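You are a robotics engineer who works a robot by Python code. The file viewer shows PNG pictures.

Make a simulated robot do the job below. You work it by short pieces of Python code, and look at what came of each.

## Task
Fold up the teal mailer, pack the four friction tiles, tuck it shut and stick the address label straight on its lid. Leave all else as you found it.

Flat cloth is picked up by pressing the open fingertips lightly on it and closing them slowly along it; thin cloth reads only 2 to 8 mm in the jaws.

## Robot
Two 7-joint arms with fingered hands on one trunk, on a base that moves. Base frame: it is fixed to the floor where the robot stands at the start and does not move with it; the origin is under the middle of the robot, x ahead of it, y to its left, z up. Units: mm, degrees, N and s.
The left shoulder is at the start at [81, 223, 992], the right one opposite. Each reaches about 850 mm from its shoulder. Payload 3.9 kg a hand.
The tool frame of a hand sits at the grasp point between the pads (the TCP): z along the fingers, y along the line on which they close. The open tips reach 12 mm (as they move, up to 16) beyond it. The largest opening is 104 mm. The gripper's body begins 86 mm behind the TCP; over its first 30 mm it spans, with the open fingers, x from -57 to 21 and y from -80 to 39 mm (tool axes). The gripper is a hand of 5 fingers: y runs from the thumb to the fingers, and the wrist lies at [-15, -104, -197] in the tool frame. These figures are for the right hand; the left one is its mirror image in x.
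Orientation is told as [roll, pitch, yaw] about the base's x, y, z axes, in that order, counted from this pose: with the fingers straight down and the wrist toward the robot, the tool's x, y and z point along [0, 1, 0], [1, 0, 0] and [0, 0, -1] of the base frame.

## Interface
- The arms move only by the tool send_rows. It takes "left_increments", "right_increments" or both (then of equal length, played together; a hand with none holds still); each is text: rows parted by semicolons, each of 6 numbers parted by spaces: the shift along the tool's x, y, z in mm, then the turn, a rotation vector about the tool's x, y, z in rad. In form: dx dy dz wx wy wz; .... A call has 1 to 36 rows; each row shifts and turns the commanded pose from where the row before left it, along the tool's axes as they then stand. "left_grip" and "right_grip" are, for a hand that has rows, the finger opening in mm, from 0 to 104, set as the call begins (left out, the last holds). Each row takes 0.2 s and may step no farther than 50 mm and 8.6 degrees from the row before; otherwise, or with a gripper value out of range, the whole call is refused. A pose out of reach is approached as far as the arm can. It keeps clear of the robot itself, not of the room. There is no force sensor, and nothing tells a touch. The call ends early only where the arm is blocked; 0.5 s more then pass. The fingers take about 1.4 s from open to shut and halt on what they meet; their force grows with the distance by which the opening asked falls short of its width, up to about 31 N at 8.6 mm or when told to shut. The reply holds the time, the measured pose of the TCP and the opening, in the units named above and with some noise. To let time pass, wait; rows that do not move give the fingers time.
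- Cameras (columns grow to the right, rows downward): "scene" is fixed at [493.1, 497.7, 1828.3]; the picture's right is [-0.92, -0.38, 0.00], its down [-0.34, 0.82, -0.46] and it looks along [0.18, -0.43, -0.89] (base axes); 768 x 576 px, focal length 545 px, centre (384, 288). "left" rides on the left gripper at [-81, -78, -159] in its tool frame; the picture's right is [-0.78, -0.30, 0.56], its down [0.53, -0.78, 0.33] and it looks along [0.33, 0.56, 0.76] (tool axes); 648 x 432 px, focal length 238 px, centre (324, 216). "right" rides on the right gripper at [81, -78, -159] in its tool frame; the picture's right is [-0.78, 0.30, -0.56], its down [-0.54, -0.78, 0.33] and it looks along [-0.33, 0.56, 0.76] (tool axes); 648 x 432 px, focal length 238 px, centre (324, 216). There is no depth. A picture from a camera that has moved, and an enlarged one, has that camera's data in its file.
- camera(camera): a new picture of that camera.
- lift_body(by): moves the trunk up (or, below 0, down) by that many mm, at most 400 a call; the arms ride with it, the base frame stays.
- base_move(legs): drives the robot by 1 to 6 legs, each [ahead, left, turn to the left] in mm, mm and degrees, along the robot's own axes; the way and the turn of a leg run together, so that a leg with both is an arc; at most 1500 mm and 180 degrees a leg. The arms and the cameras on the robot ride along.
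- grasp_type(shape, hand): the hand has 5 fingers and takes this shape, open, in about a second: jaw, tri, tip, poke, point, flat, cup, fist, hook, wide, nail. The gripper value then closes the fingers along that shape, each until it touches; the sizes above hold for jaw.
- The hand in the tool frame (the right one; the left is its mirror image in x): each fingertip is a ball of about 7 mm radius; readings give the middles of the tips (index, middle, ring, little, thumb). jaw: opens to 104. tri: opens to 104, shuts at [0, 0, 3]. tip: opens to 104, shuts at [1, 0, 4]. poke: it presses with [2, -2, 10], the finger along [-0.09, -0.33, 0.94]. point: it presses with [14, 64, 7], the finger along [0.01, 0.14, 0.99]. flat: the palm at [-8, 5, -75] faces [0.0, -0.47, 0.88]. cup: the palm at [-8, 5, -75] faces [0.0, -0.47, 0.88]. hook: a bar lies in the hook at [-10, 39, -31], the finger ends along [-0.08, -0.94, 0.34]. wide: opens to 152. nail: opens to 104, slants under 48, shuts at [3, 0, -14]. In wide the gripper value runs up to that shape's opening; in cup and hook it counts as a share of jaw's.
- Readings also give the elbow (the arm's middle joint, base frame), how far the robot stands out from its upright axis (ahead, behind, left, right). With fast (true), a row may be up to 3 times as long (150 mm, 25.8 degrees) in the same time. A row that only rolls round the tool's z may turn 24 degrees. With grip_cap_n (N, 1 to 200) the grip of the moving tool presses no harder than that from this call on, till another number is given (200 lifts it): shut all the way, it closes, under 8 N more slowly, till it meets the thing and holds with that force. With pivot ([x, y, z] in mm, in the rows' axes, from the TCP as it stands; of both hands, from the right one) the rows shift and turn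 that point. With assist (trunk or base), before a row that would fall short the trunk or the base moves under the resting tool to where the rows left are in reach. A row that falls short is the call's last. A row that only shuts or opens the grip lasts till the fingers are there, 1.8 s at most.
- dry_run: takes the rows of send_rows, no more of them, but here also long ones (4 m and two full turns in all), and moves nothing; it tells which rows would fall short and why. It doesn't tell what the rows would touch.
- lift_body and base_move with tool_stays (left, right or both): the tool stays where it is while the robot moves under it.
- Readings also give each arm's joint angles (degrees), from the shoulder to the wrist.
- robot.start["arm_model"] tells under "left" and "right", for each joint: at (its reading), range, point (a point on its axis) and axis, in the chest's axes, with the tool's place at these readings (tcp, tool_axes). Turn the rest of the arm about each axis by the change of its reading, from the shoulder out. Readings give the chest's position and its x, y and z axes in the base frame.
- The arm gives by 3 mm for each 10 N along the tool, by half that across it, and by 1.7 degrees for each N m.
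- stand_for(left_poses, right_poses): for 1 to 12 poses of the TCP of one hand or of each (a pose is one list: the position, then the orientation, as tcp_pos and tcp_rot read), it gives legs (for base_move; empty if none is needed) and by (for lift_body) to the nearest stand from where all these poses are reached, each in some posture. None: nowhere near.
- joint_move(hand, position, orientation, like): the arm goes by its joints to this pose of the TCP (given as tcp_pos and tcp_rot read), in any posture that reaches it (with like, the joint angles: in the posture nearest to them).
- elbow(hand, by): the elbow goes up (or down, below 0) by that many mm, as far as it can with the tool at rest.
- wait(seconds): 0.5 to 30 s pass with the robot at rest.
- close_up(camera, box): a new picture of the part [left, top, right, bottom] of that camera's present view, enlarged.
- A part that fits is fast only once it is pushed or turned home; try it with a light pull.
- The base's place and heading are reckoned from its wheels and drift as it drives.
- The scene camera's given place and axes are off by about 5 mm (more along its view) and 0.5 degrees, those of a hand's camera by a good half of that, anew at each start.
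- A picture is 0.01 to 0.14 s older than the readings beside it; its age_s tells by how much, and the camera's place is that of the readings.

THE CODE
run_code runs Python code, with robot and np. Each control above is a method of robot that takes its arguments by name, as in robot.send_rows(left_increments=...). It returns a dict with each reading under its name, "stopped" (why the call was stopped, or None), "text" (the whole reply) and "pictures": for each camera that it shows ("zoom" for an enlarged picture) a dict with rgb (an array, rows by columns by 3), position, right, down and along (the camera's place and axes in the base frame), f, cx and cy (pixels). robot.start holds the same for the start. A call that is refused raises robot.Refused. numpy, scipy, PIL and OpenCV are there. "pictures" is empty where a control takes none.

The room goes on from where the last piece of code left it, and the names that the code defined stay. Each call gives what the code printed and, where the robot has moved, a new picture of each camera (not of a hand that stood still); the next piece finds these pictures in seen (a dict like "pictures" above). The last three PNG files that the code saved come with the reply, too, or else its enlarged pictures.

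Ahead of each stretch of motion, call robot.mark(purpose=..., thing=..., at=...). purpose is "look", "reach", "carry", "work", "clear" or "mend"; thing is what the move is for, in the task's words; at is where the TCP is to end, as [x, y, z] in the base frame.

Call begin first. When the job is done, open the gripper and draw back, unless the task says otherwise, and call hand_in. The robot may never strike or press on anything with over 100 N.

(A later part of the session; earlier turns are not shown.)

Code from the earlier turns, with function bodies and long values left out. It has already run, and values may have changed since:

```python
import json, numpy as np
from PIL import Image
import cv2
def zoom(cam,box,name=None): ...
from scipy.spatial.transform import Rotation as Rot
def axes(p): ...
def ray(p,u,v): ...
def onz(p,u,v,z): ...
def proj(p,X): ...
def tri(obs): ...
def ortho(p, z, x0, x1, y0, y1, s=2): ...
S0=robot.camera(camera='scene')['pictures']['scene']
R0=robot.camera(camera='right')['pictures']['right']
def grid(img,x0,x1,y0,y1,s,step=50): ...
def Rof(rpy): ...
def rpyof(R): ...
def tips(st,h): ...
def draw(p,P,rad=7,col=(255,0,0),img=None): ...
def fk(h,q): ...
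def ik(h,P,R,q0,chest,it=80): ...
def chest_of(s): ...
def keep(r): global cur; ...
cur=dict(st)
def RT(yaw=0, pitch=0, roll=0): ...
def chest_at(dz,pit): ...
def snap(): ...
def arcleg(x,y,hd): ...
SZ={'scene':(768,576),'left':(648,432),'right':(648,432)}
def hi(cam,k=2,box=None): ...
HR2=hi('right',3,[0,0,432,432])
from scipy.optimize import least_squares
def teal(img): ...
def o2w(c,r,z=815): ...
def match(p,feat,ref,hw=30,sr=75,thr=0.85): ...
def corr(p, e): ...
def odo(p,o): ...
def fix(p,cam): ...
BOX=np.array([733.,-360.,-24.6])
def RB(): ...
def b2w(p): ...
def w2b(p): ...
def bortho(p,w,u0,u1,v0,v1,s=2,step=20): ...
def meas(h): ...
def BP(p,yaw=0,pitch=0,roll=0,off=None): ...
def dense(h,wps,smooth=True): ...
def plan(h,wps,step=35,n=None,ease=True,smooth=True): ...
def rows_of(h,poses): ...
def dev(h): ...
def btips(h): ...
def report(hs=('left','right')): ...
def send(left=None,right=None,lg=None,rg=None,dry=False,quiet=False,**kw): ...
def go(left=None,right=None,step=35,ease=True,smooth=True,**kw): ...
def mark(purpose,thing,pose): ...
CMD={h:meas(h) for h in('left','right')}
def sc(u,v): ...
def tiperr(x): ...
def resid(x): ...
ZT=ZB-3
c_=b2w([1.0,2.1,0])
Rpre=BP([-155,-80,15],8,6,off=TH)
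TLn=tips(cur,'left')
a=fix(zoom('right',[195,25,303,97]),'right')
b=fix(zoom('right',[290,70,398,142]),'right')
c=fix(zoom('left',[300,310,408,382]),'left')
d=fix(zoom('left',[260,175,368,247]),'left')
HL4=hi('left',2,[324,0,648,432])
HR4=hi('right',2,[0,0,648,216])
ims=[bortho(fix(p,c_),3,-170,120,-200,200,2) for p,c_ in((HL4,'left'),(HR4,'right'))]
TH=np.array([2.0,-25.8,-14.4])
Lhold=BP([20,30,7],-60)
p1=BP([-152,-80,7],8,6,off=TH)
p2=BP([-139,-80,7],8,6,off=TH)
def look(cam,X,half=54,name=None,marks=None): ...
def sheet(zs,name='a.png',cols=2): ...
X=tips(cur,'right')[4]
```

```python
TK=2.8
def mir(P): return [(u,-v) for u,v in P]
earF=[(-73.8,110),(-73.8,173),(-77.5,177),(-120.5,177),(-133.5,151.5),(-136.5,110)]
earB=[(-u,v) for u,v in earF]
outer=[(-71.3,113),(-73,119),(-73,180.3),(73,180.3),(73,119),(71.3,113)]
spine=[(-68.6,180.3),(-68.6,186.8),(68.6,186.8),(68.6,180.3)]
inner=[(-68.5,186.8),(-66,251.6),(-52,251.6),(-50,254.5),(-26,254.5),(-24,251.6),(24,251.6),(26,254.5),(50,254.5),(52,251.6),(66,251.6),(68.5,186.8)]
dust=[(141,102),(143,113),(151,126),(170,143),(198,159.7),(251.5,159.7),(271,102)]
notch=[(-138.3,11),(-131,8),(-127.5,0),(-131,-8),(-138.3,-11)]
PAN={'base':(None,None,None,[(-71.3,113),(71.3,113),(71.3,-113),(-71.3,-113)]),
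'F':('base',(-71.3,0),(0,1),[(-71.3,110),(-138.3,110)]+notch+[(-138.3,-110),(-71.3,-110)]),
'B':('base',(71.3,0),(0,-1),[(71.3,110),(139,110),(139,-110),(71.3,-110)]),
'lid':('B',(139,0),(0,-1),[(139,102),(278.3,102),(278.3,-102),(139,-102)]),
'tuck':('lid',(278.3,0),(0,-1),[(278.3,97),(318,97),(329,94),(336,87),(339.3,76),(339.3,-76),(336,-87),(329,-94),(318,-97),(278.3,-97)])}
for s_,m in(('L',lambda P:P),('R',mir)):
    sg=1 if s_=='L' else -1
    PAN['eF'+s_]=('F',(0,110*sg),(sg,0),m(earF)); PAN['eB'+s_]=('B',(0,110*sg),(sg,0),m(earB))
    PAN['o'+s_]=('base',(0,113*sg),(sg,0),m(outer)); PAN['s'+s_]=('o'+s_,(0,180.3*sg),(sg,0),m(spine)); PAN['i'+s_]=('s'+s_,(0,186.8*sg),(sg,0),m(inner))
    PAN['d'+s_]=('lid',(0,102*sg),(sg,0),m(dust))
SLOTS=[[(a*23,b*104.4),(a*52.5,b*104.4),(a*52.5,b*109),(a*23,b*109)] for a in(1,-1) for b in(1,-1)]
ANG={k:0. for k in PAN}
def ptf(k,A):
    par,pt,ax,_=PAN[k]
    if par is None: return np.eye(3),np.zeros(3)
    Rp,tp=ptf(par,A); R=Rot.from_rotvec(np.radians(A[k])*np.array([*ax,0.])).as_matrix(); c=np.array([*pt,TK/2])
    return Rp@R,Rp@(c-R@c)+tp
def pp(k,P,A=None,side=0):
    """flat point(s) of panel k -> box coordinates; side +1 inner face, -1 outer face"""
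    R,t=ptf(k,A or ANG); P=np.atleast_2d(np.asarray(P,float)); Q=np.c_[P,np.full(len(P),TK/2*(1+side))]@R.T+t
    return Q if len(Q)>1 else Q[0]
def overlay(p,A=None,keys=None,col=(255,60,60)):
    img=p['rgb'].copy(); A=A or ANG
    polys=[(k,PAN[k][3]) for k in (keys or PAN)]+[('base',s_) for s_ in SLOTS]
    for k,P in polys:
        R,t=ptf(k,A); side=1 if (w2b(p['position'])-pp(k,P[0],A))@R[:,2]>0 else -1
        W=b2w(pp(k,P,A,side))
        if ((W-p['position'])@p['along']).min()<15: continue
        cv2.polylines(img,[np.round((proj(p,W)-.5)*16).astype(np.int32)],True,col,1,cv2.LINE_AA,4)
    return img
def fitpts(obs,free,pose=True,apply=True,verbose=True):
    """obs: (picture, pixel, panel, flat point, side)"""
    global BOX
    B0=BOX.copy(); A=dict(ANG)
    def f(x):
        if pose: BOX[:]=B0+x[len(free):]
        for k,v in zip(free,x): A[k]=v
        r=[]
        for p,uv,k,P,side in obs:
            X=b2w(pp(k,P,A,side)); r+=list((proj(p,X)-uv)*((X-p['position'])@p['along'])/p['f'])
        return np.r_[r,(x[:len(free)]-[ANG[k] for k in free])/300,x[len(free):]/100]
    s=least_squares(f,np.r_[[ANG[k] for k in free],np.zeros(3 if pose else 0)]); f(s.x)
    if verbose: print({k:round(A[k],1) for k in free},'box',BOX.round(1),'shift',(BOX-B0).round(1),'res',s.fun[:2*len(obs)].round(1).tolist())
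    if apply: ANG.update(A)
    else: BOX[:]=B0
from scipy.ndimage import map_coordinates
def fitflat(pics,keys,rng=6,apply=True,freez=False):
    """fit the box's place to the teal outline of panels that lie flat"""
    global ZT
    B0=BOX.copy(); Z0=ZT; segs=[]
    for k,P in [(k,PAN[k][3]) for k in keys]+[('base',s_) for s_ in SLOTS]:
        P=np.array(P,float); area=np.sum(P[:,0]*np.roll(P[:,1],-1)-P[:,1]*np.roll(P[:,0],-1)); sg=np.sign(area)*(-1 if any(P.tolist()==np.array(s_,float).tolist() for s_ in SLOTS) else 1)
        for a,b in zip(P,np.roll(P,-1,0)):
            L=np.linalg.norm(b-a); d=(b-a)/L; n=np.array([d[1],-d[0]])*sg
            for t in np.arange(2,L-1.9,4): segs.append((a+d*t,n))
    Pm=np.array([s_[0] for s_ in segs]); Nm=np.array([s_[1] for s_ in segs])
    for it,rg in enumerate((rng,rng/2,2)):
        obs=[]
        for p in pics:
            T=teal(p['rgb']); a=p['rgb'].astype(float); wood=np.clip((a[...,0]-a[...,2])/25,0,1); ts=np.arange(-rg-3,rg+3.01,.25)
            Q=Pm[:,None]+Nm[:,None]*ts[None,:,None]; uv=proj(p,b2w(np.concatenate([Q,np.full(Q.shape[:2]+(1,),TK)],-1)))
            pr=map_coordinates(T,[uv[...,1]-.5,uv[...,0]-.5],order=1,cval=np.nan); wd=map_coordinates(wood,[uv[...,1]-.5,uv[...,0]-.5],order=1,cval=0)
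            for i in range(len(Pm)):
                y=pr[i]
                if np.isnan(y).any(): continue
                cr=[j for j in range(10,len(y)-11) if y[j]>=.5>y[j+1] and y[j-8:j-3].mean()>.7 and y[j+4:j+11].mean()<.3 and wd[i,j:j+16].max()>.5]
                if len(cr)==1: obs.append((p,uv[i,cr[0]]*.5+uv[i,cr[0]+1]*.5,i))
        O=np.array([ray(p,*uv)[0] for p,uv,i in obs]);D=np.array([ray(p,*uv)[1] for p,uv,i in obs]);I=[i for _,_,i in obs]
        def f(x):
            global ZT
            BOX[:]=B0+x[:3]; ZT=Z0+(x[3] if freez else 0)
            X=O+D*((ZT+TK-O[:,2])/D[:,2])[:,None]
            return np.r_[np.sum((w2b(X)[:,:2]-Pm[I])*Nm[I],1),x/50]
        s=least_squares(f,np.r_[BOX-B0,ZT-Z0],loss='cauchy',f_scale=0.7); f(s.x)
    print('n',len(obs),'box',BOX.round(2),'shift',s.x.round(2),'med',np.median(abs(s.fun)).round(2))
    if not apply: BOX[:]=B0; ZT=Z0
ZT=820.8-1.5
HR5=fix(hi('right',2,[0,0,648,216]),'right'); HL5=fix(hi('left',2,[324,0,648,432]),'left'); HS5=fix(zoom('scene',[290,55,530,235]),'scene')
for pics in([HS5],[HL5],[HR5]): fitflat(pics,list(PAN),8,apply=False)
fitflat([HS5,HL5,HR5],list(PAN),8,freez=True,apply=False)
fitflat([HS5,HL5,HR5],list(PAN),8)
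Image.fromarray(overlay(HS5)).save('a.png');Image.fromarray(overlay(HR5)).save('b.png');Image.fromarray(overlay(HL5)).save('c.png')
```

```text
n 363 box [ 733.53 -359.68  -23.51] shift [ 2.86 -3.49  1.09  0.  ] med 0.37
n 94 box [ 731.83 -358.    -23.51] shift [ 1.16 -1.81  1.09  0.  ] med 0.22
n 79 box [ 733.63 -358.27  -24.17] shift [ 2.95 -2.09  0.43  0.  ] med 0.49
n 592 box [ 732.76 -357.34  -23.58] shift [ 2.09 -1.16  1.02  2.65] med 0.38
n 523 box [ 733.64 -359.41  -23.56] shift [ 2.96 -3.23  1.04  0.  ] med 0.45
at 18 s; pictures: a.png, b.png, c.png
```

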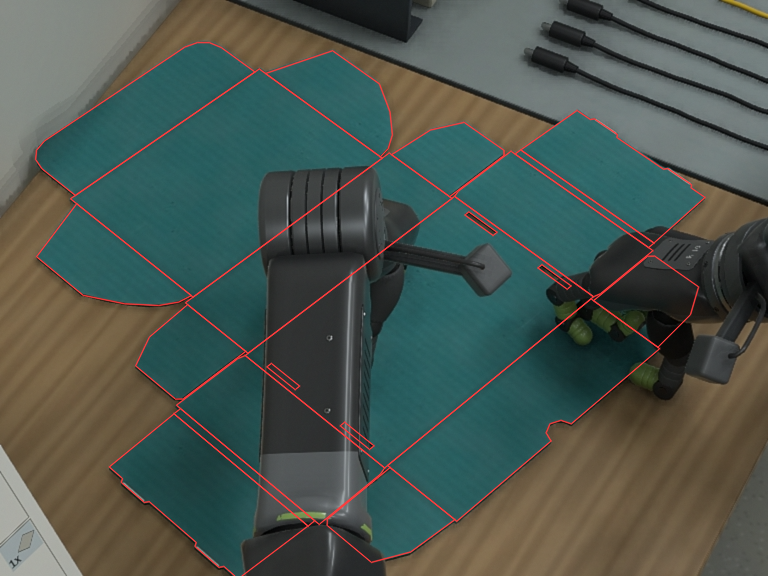

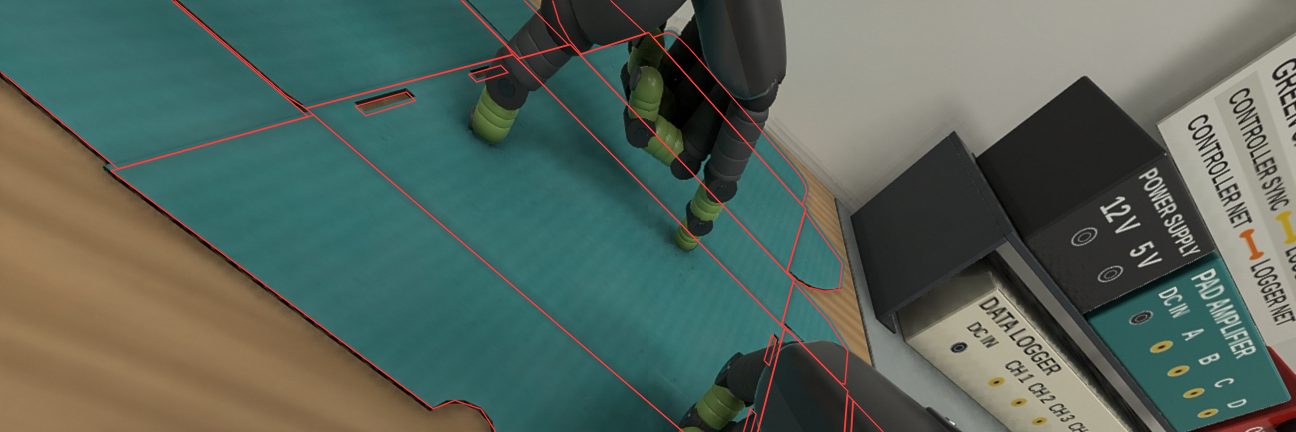

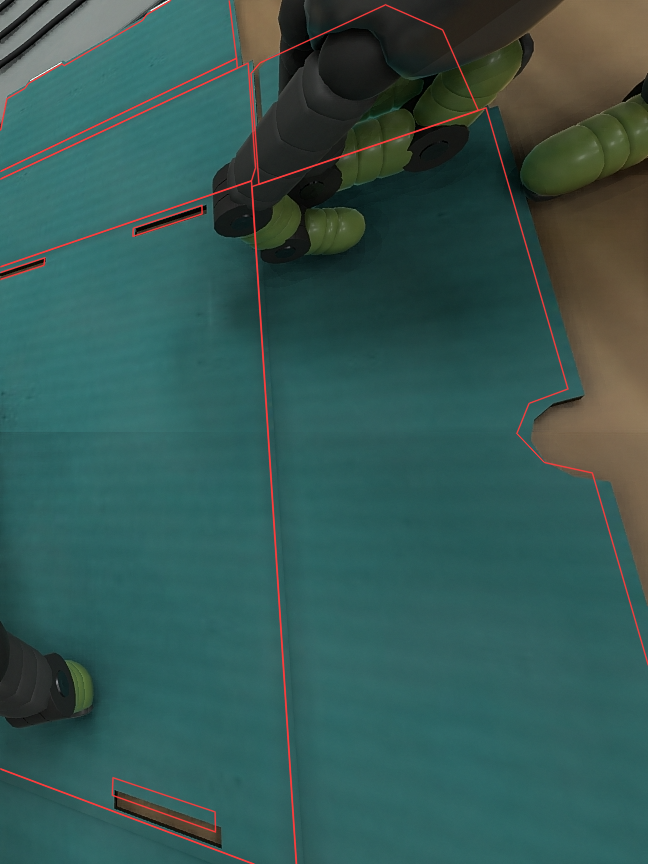

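```python
ZT=821.0; fitflat([HS5,HL5,HR5],list(PAN),6)
def shifted(h,d,base=None):
    p,R=base or CMD[h]; return p+RB()@np.asarray(d,float),R
r=send(left=plan('left',[shifted('left',[0,0,-1.5])],n=2),right=[shifted('right',[-1,0,-1.5]),shifted('right',[-1,0,-3]),shifted('right',[0.5,0,-3]),shifted('right',[2,0,-3])]); print(cur['right_fingertips'],cur['left_fingertips'])
X=tips(cur,'right')[4]
sheet([look('right',X),look('left',X),look('right',b2w([-138,0,0]))],cols=3)
```

```text
n 575 box [ 733.04 -358.1   -23.56] shift [-0.6   1.32 -0.    0.  ] med 0.39
left tcp [19.2 26.2 10.6] dev [ 1.6 -4.3  5.3] [-0.7 -0.3  0.2] open 85.7 idx [ 44.2 -17.9   8.2] thb [-7.5 75.1  8.6] q [63, 22, -54, 81, 66, -68, -15] elb [647, 39, 962]
right tcp [-116.9  -75.5   -5.3] dev [-2.7 -0.2  2.6] [0.2 0.  0.2] open 36.2 idx [-94.  -71.   10.9] thb [-145.7  -76.7    6.4] q [75, 38, -93, 127, 25, -82, 86] elb [330, -625, 1023]
[[1.7, 24.9, -13.7], [-8.9, -4.1, -46.6], [-25.3, -7.1, -54.5], [-35.4, -8.3, -62.1], [2.5, -27.3, -14.6]] [[0.4, 50.6, 3.0], [8.6, -4.2, -46.5], [24.7, -7.1, -55.6], [35.5, -7.9, -61.9], [0.5, -55.8, 1.3]]
at 22 s; pictures: scene, left, a.png
```

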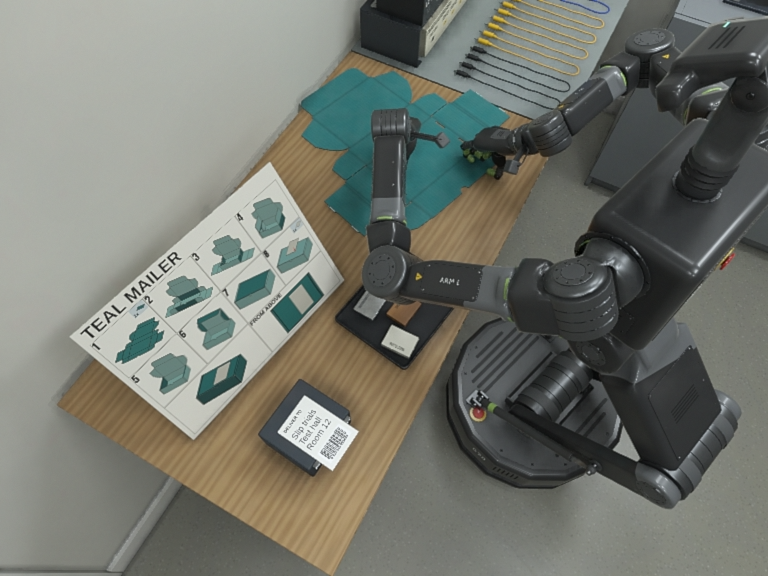

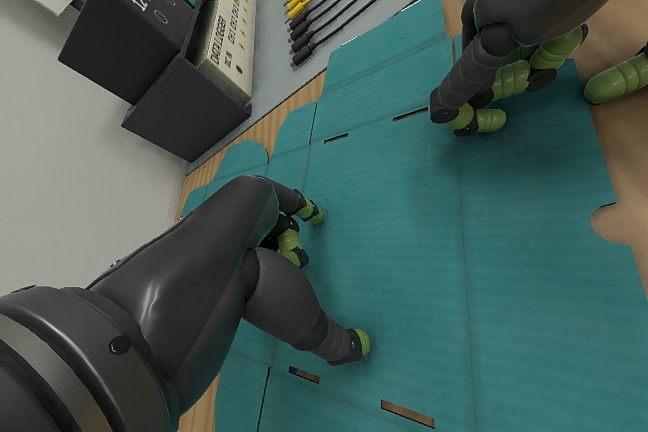

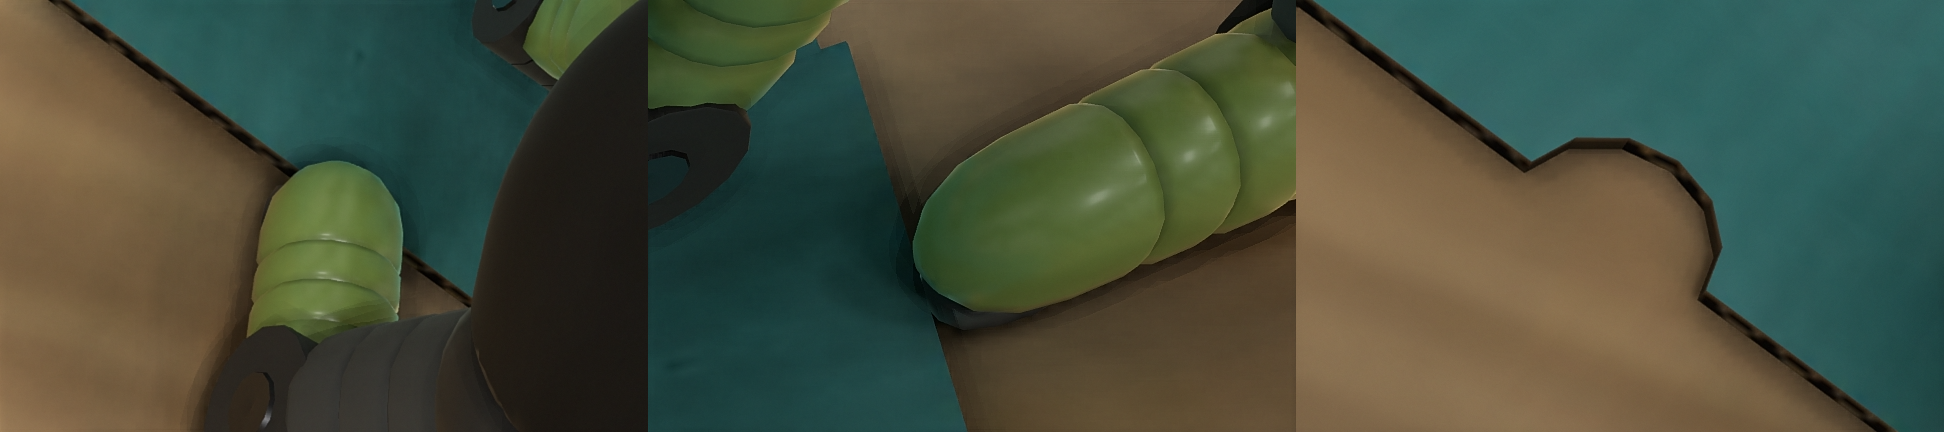

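```python
mark('work','teal mailer front wall',shifted('right',[5,0,2]))
r=send(right=[shifted('right',[1,0,1.7]),shifted('right',[3,0,1.7]),shifted('right',[5,0,1.7])]); report(['left']); print(cur['right_fingertips'],cur['left_fingertips'])
X=tips(cur,'right')[4]
zz=[look('right',X),look('left',X),look('right',b2w([-138,0,0]))]; HS5=fix(zoom('scene',[290,55,530,235]),'scene')
sheet(zz,cols=3); fitflat([HS5],list(PAN),8,apply=False)
```

```text
right tcp [-112.3  -76.5   -3.8] dev [-3.2 -1.1  2.4] [0.2 0.1 0.2] open 36.3 idx [-89.4 -71.9  12.4] thb [-141.1  -77.6    7.9] q [75, 38, -93, 126, 26, -82, 85] elb [329, -628, 1025]
left tcp [19.3 26.6 10.9] dev [ 1.7 -3.8  5.6] [-0.7 -0.3  0.4] open 86.7 idx [ 44.4 -16.8   7.7] thb [-9.6 73.4  8.2] q [63, 22, -54, 81, 66, -68, -15] elb [647, 39, 962]
[[1.7, 24.9, -13.7], [-8.9, -4.1, -46.6], [-25.3, -7.1, -54.5], [-35.4, -8.3, -62.1], [2.5, -27.3, -14.6]] [[0.6, 50.1, 3.9], [8.6, -4.2, -46.5], [24.7, -7.1, -55.6], [35.5, -7.9, -61.9], [-2.3, -55.0, 1.9]]
n 348 box [ 736.3  -359.31  -22.45] shift [ 3.26 -1.21  1.11  0.  ] med 0.13
at 25 s; pictures: scene, right, a.png
```

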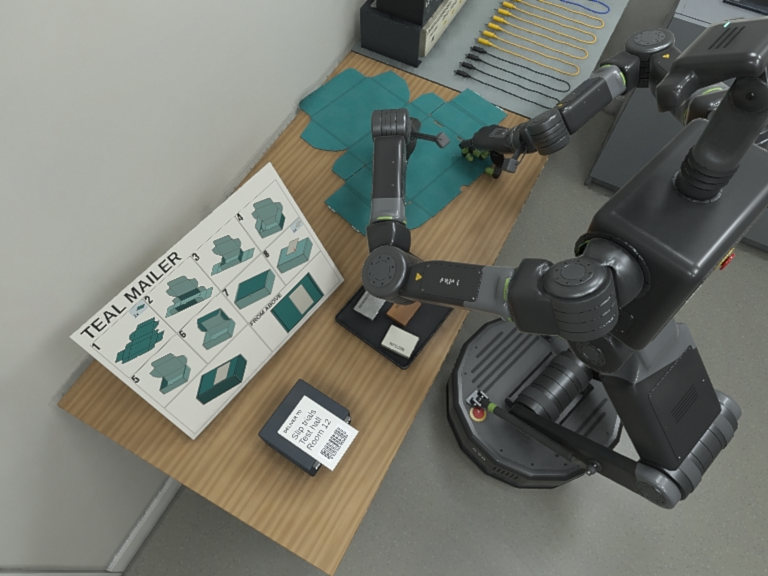

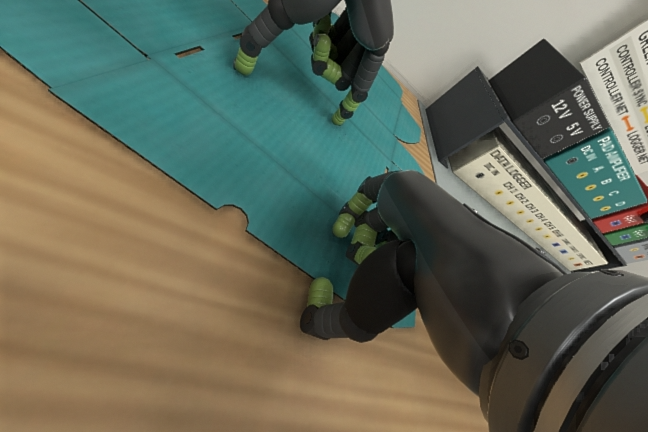

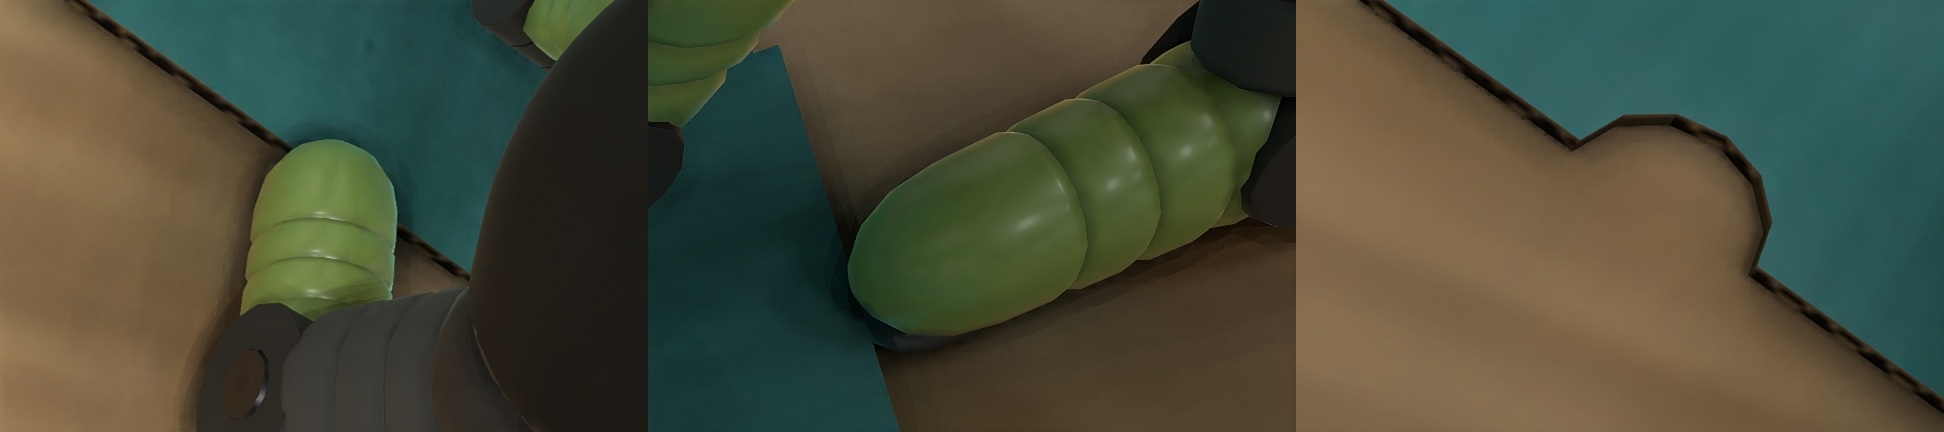

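```python
fitflat([HS5],list(PAN),8)
mark('work','teal mailer front wall',shifted('right',[4,0,14]))
r=send(right=[shifted('right',[0.5,0,2.5]),shifted('right',[1.2,0,5.5]),shifted('right',[2.2,0,9]),shifted('right',[3.5,0,13])]); report(['left']); print(cur['right_fingertips'])
X=tips(cur,'right')[4]
zz=[look('right',X),look('left',X),look('right',b2w([-138,0,0]))]; HS5=fix(zoom('scene',[290,55,530,235]),'scene')
sheet(zz,cols=3); fitflat([HS5],list(PAN),8,apply=False)
```

```text
n 348 box [ 736.3  -359.31  -22.45] shift [ 3.26 -1.21  1.11  0.  ] med 0.13
right tcp [-110.2  -73.3    6.2] dev [ 0.4  0.  -0.6] [ 0.1 -0.2  0.1] open 35.1 idx [-87.2 -69.2  22.5] thb [-135.3  -74.6   18.9] q [77, 38, -93, 126, 27, -82, 85] elb [332, -629, 1033]
left tcp [18.1 27.3 12. ] dev [ 3.4 -2.7  6.7] [-0.8 -0.2  0.4] open 86.2 idx [ 40.  -18.    8.2] thb [-9.3 76.5 10.2] q [63, 22, -54, 81, 66, -68, -15] elb [648, 37, 962]
[[1.7, 24.9, -13.7], [-8.9, -4.1, -46.6], [-25.3, -7.1, -54.5], [-35.4, -8.3, -62.1], [1.3, -23.6, -15.3]]
n 336 box [ 738.42 -360.67  -21.63] shift [ 2.12 -1.36  0.82  0.  ] med 0.13
at 27 s; pictures: scene, right, a.png
```

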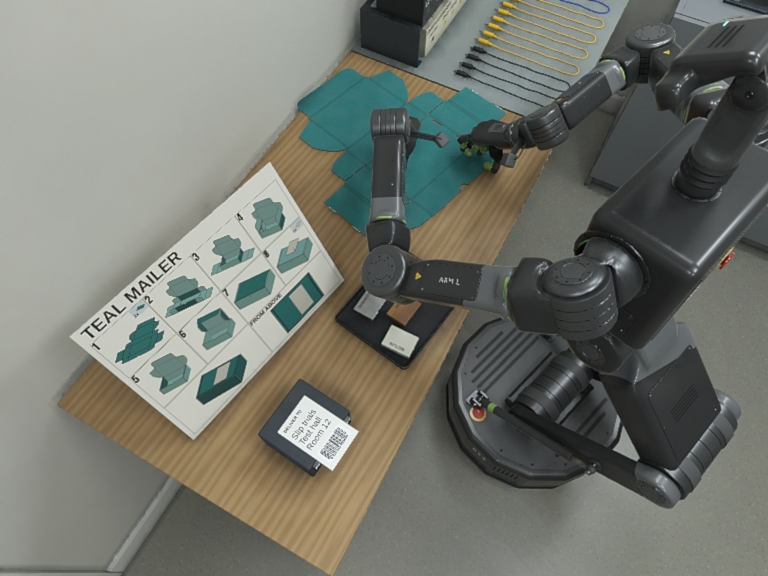

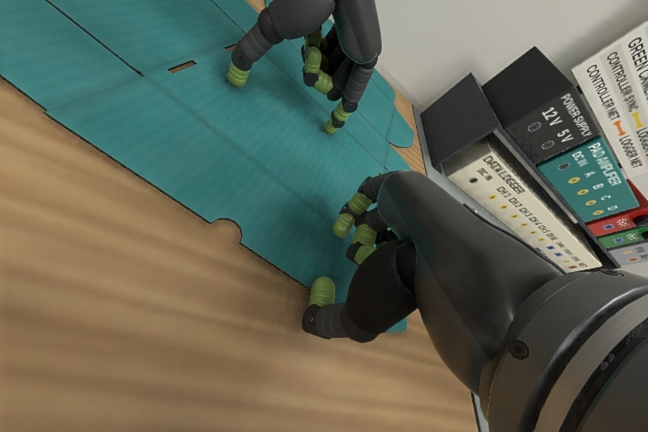

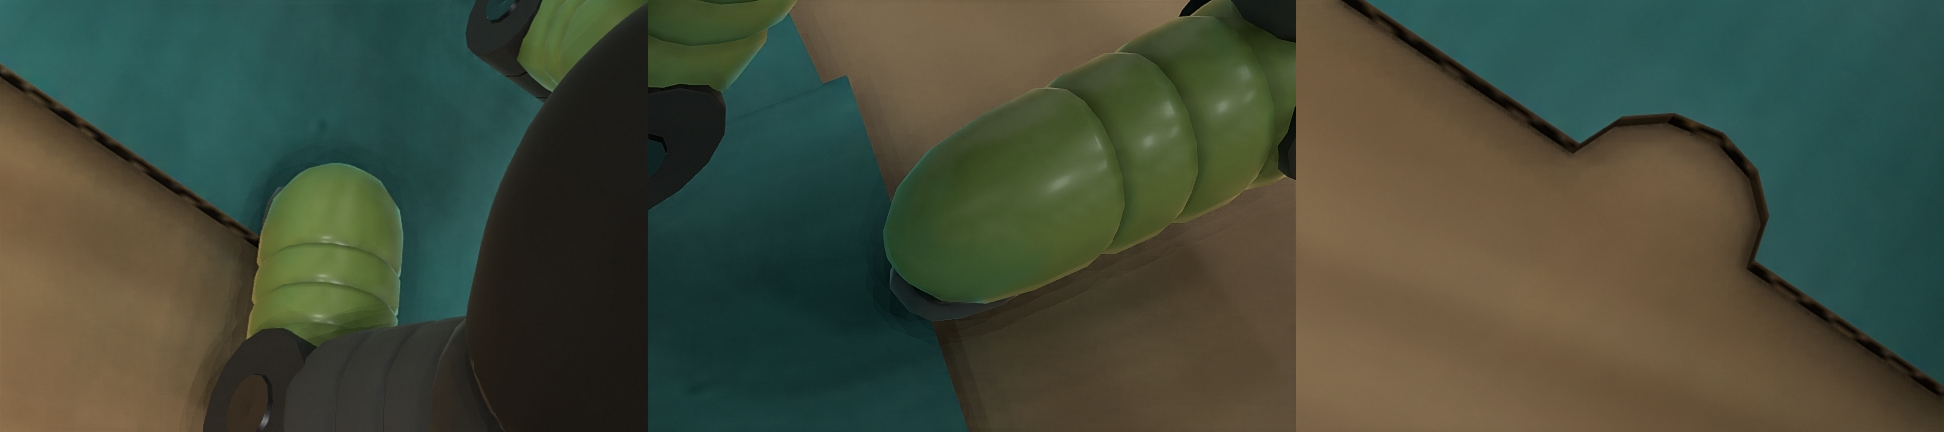

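```python
HR5=fix(hi('right',3,[0,0,432,288]),'right'); HL5=fix(hi('left',2,[324,0,648,432]),'left')
fitflat([HS5],[k for k in PAN if k not in('F','eFL','eFR')],8)
Image.fromarray(HR5['rgb']).save('a.png');Image.fromarray(overlay(HR5)).save('b.png');Image.fromarray(overlay(HL5)).save('c.png')
r=robot.camera(camera='left'); print(r['text'])
```

```text
n 276 box [ 738.32 -360.63  -21.63] shift [ 2.02 -1.32  0.82  0.  ] med 0.13
taken
at 32 s; pictures: a.png, b.png, c.png
```

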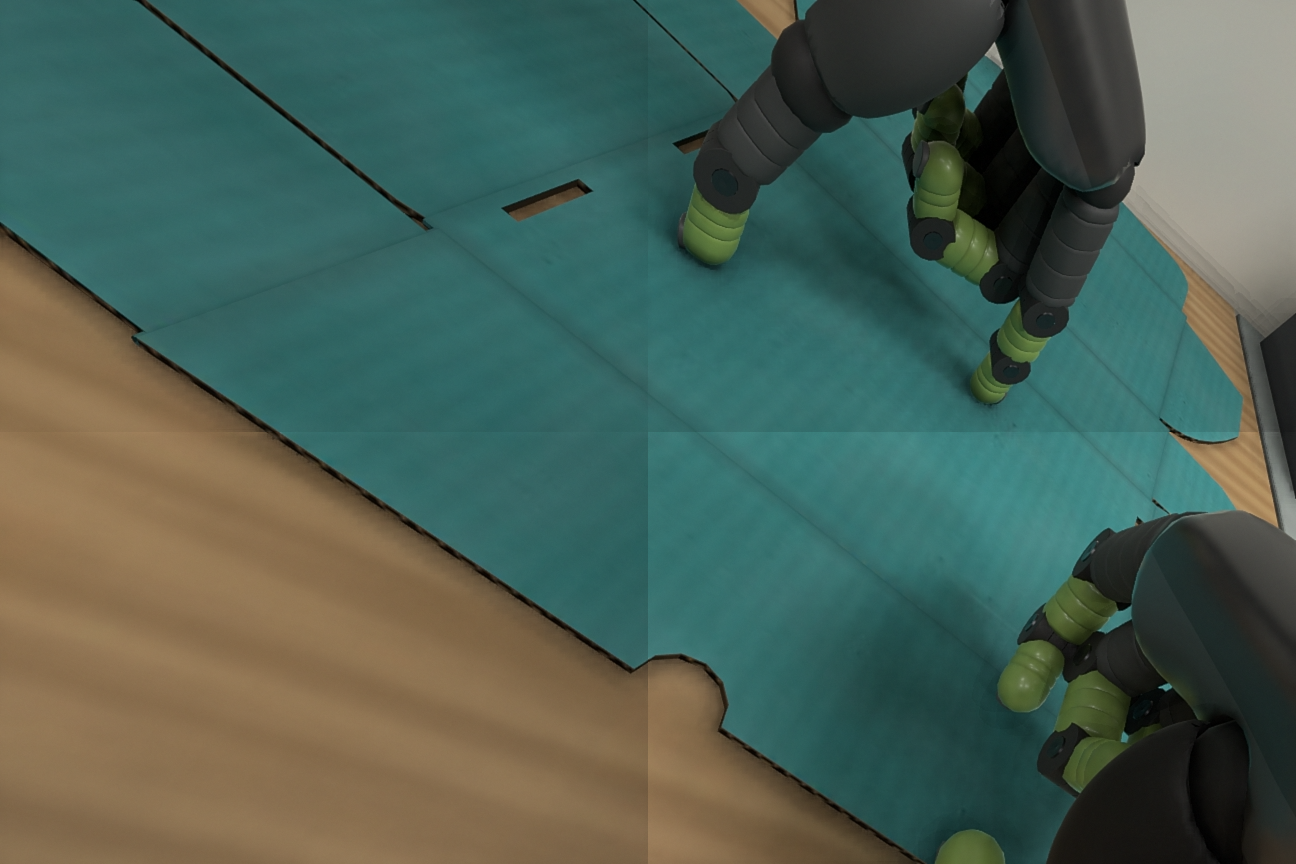

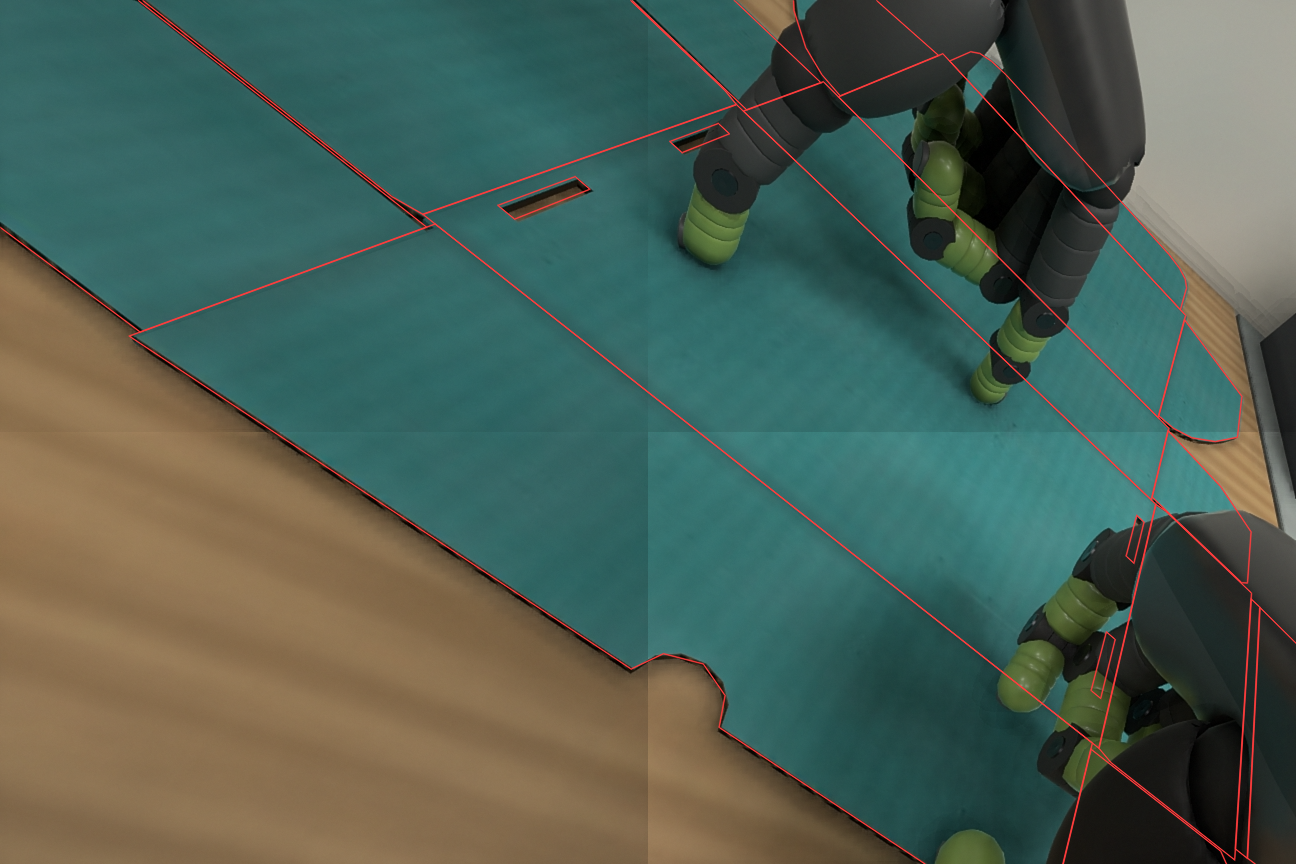

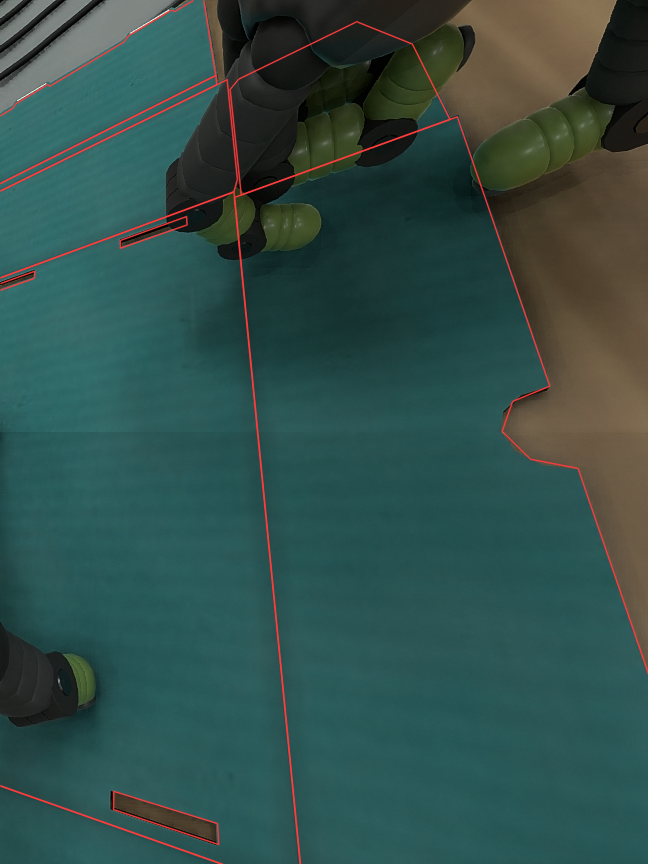

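```python
HS=fix(hi('scene',2,[192,0,576,576]),'scene')
ims=grid(ortho(HS,ZT,400,950,-700,250,1.6),400,950,-700,250,1.6); Image.fromarray(ims).save('a.png')
ims=grid(ortho(fix(R0,'right'),ZT,400,950,-700,250,1.6),400,950,-700,250,1.6); Image.fromarray(ims).save('b.png')
HR2f=fix(HR2,'right')
ims=grid(ortho(HR2f,ZT,400,950,-700,250,1.6),400,950,-700,250,1.6); Image.fromarray(ims).save('c.png')
```

```text
at 34 s; pictures: a.png, b.png, c.png
```

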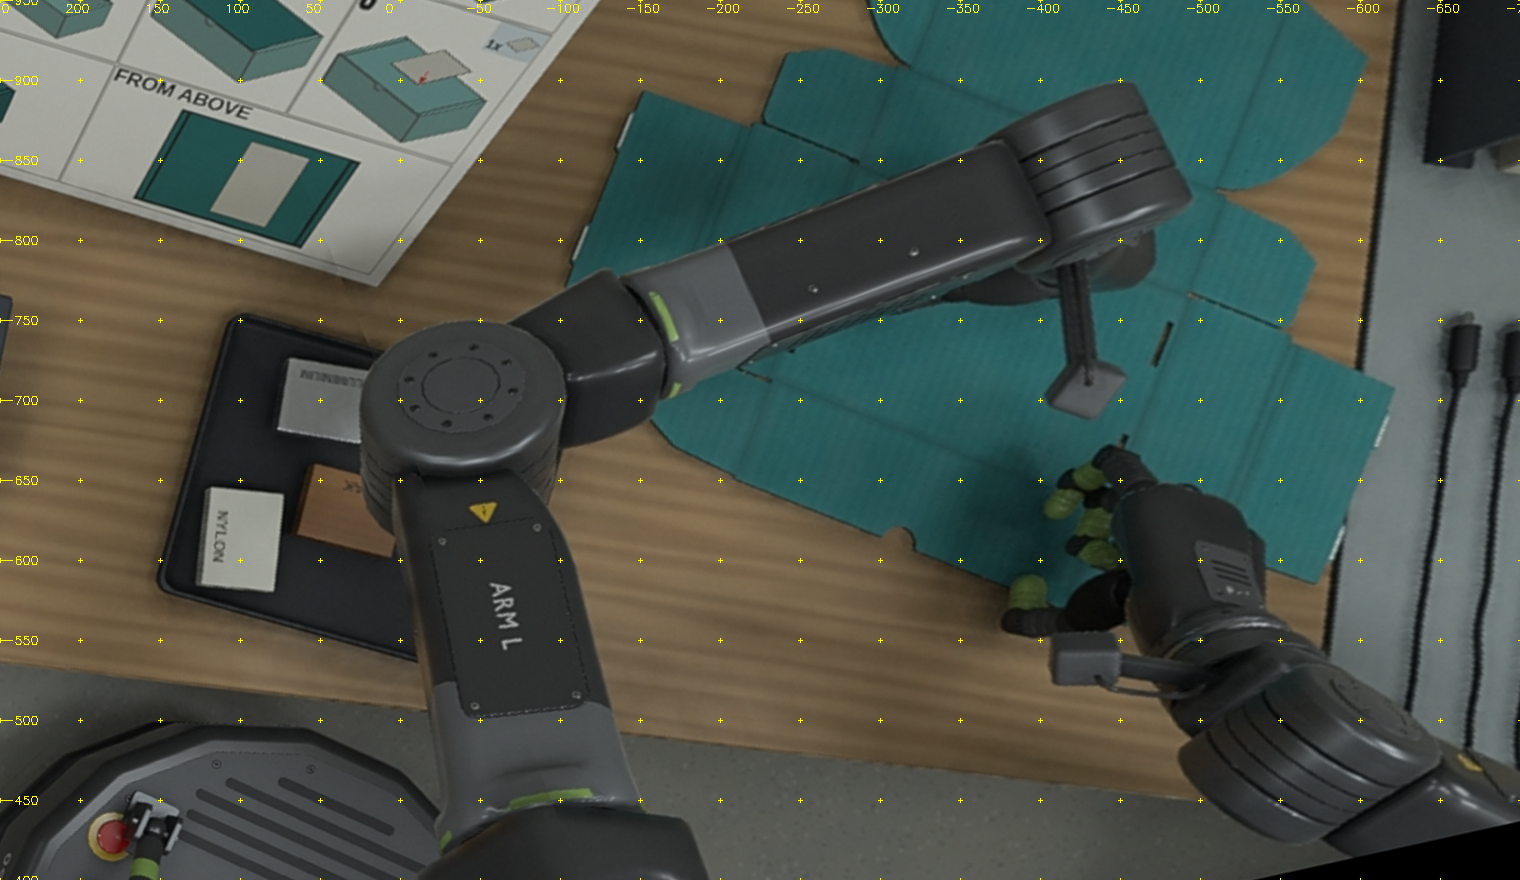

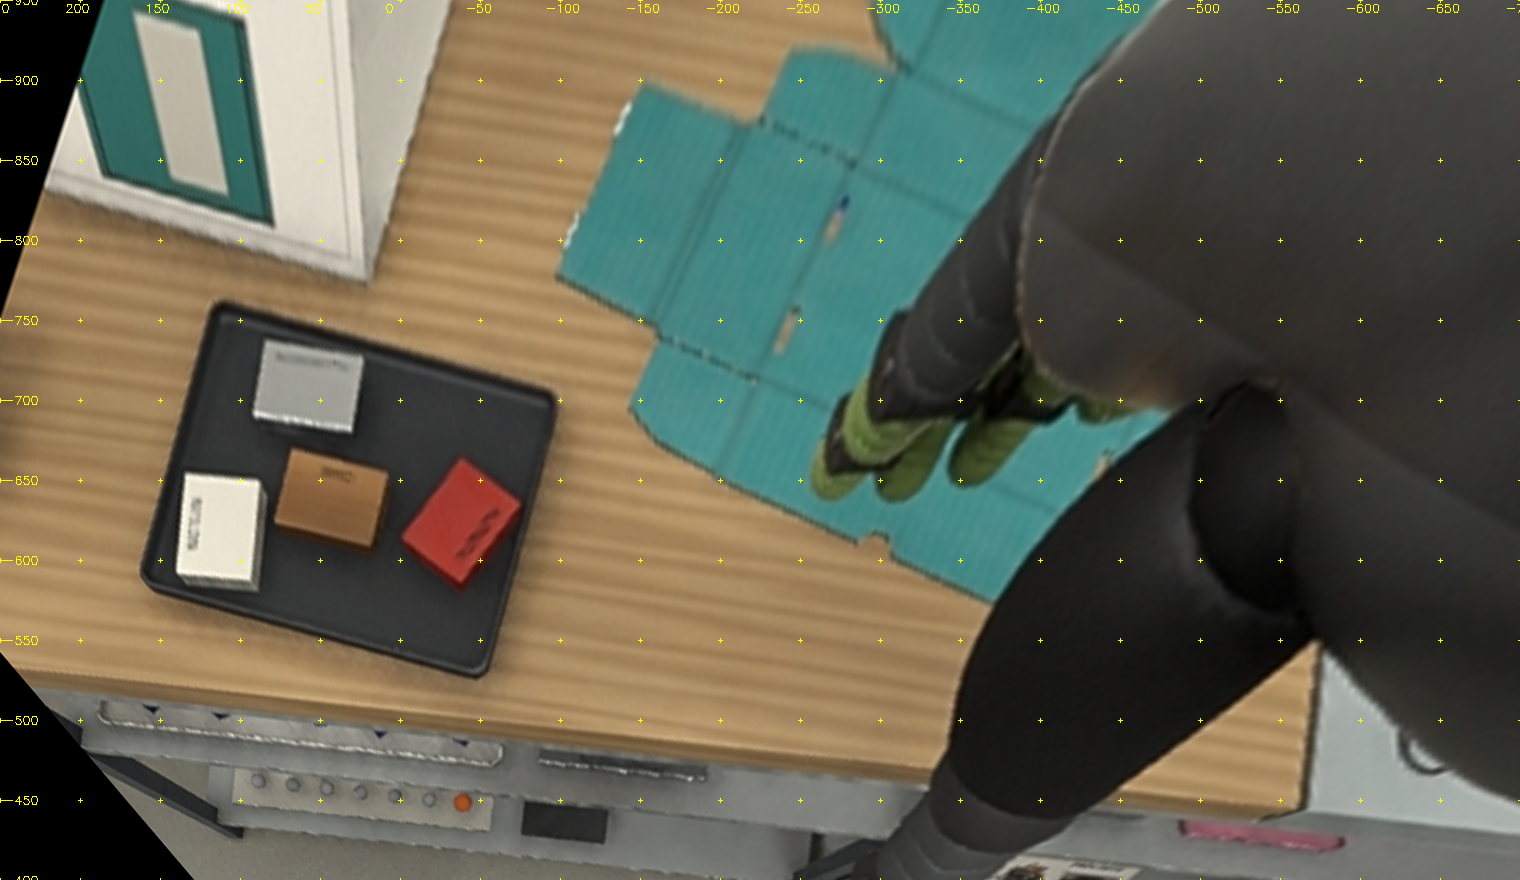

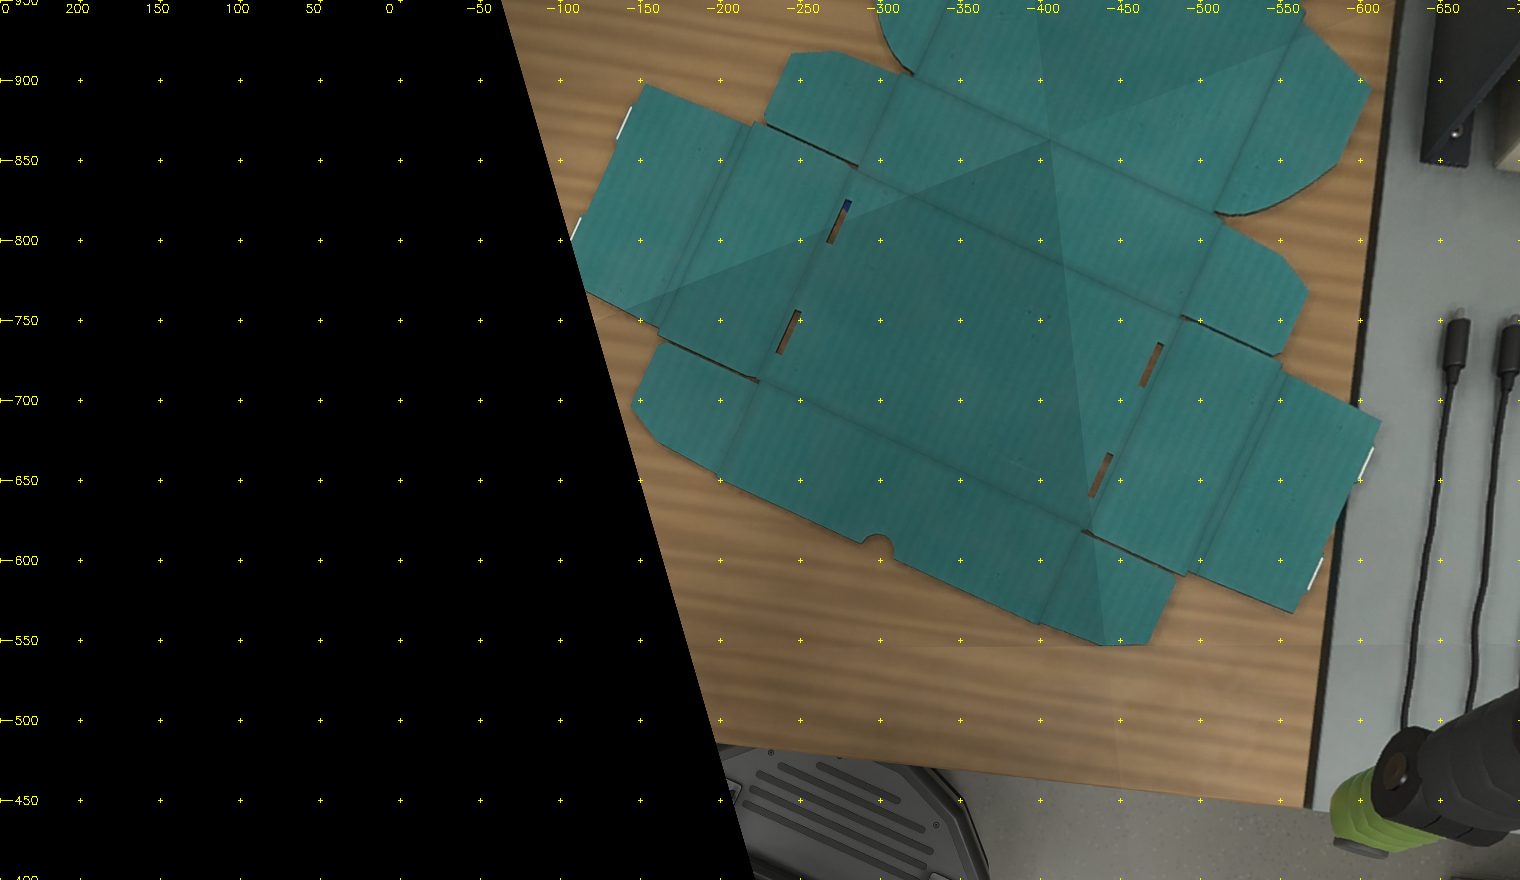

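```python
TO_=np.array([445.,-566.]); TA=-6.4
def t2w(p): return TO_+Rot.from_euler('z',TA,degrees=True).apply([p[0],p[1],0])[:2]
def w2t(P): return Rot.from_euler('z',-TA,degrees=True).apply(np.c_[np.atleast_2d(P)[:,:2]-TO_,np.zeros(len(np.atleast_2d(P)))])[:,:2]
def se2(x,y,h):
    c,s=np.cos(np.radians(h)),np.sin(np.radians(h)); return np.array([[c,-s,x],[s,c,y],[0,0,1]])
def unse2(M): return np.array([M[0,2],M[1,2],np.degrees(np.arctan2(M[1,0],M[0,0]))])
from scipy.linalg import expm,logm
OUT=np.array([p for k in PAN for a,b in zip(PAN[k][3],PAN[k][3][1:]+PAN[k][3][:1]) for p in np.linspace(a,b,12)])
trayedge=np.array([p for a,b in(((703,-98),(530,-52)),((703,-98),(755,105))) for p in np.linspace(a,b,60)]); cable=np.linspace((480,-628),(700,-652),60); rack=np.linspace((848,-637),(1000,-660),40)
def clear(M):
    W=(np.c_[OUT,np.ones(len(OUT))]@M.T)[:,:2]
    return [round(np.linalg.norm(W[:,None]-o[None],axis=2).min()) for o in(trayedge,cable,rack)]
Rob0=se2(*cur['robot x, y, heading']); Btgt=se2(*t2w([48,222]),TA)
Bmid=se2(*t2w([226,217]),-19.5)
rel=np.linalg.inv(Rob0)@Bmid; print('rel',unse2(rel))
Rob1=Btgt@np.linalg.inv(rel); print('rob1',unse2(Rob1))
print([clear(se2(*(BOX+(unse2(Bmid)-BOX)*s))) for s in np.linspace(0,1,5)])
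Lg=logm(np.linalg.inv(Rob0)@Rob1).real
print([clear(Rob0@expm(Lg*s)@rel) for s in np.linspace(0,1,11)])
print([onz(fix(S0,'scene'),767,v,0).round() for v in(200,300,400,500)])
```

```text
rel [516.35381758 -32.86945629   4.8       ]
rob1 [  17.31140125 -218.19691933  -11.2       ]
[[55, 34, 45], [52, 29, 41], [41, 24, 38], [30, 19, 34], [22, 14, 31]]
[[22, 14, 31], [16, 17, 38], [16, 19, 44], [18, 21, 52], [20, 22, 63], [21, 23, 74], [22, 24, 87], [24, 25, 100], [26, 25, 113], [29, 25, 126], [33, 25, 140]]
[array([ -480., -1375.,     0.]), array([-511., -889.,    0.]), array([-537., -487.,    0.]), array([-558., -150.,    0.])]
at 34 s; pictures: none, as the robot has not moved
```

```python
def moved(pose,M):
    p,R=pose; q=M@np.r_[p[:2],1]; Rz=np.eye(3); Rz[:2,:2]=M[:2,:2]
    return np.r_[q[:2],p[2]],Rz@R
Bmid=se2(*t2w([226,216]),-21); M=Bmid@np.linalg.inv(se2(*BOX))
pL=meas('left')[0].copy(); pL[2]-=4.5
Lt=moved((pL,CMD['left'][1]),M)
Rr=[BP([-135,-100,45],18,7),moved(BP([-215,-200,70],55,10),M)]
mark('carry','teal mailer',Lt)
r=send(left=plan('left',[Lt],n=9),right=plan('right',Rr,n=9),lg=88); print(cur['left_fingertips'])
BOX[:]=unse2(Bmid); HS5=fix(zoom('scene',[290,55,530,235]),'scene'); fitflat([HS5],list(PAN),14); Image.fromarray(overlay(HS5)).save('a.png')
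```

```text
left tcp [-18.   -6.4  12.8] dev [ 1.7 -2.8  5.3] [-0.4 -0.3  0.1] open 86.4 idx [  5.2 -50.7   8.3] thb [-43.   41.8  10.6] q [62, 20, -56, 88, 61, -69, -7] elb [641, 30, 953]
right tcp [-248.9 -233.2   68.5] dev [-0.4  0.4 -1.5] [ 0.2 -0.1 -0.1] open 36.1 idx [-237.8 -214.1   86.4] thb [-266.  -255.5   78.3] q [86, 97, -94, 138, 102, -36, -28] elb [24, -648, 1119]
[[-0.1, 50.0, 4.9], [8.6, -4.2, -46.5], [24.7, -7.1, -55.6], [35.5, -7.9, -61.9], [0.3, -54.3, 1.7]]
n 8 box [ 701.48 -370.73  -21.7 ] shift [ 7.81  5.81 -0.7   0.  ] med 0.14
at 38 s; pictures: scene, right, left, a.png
```

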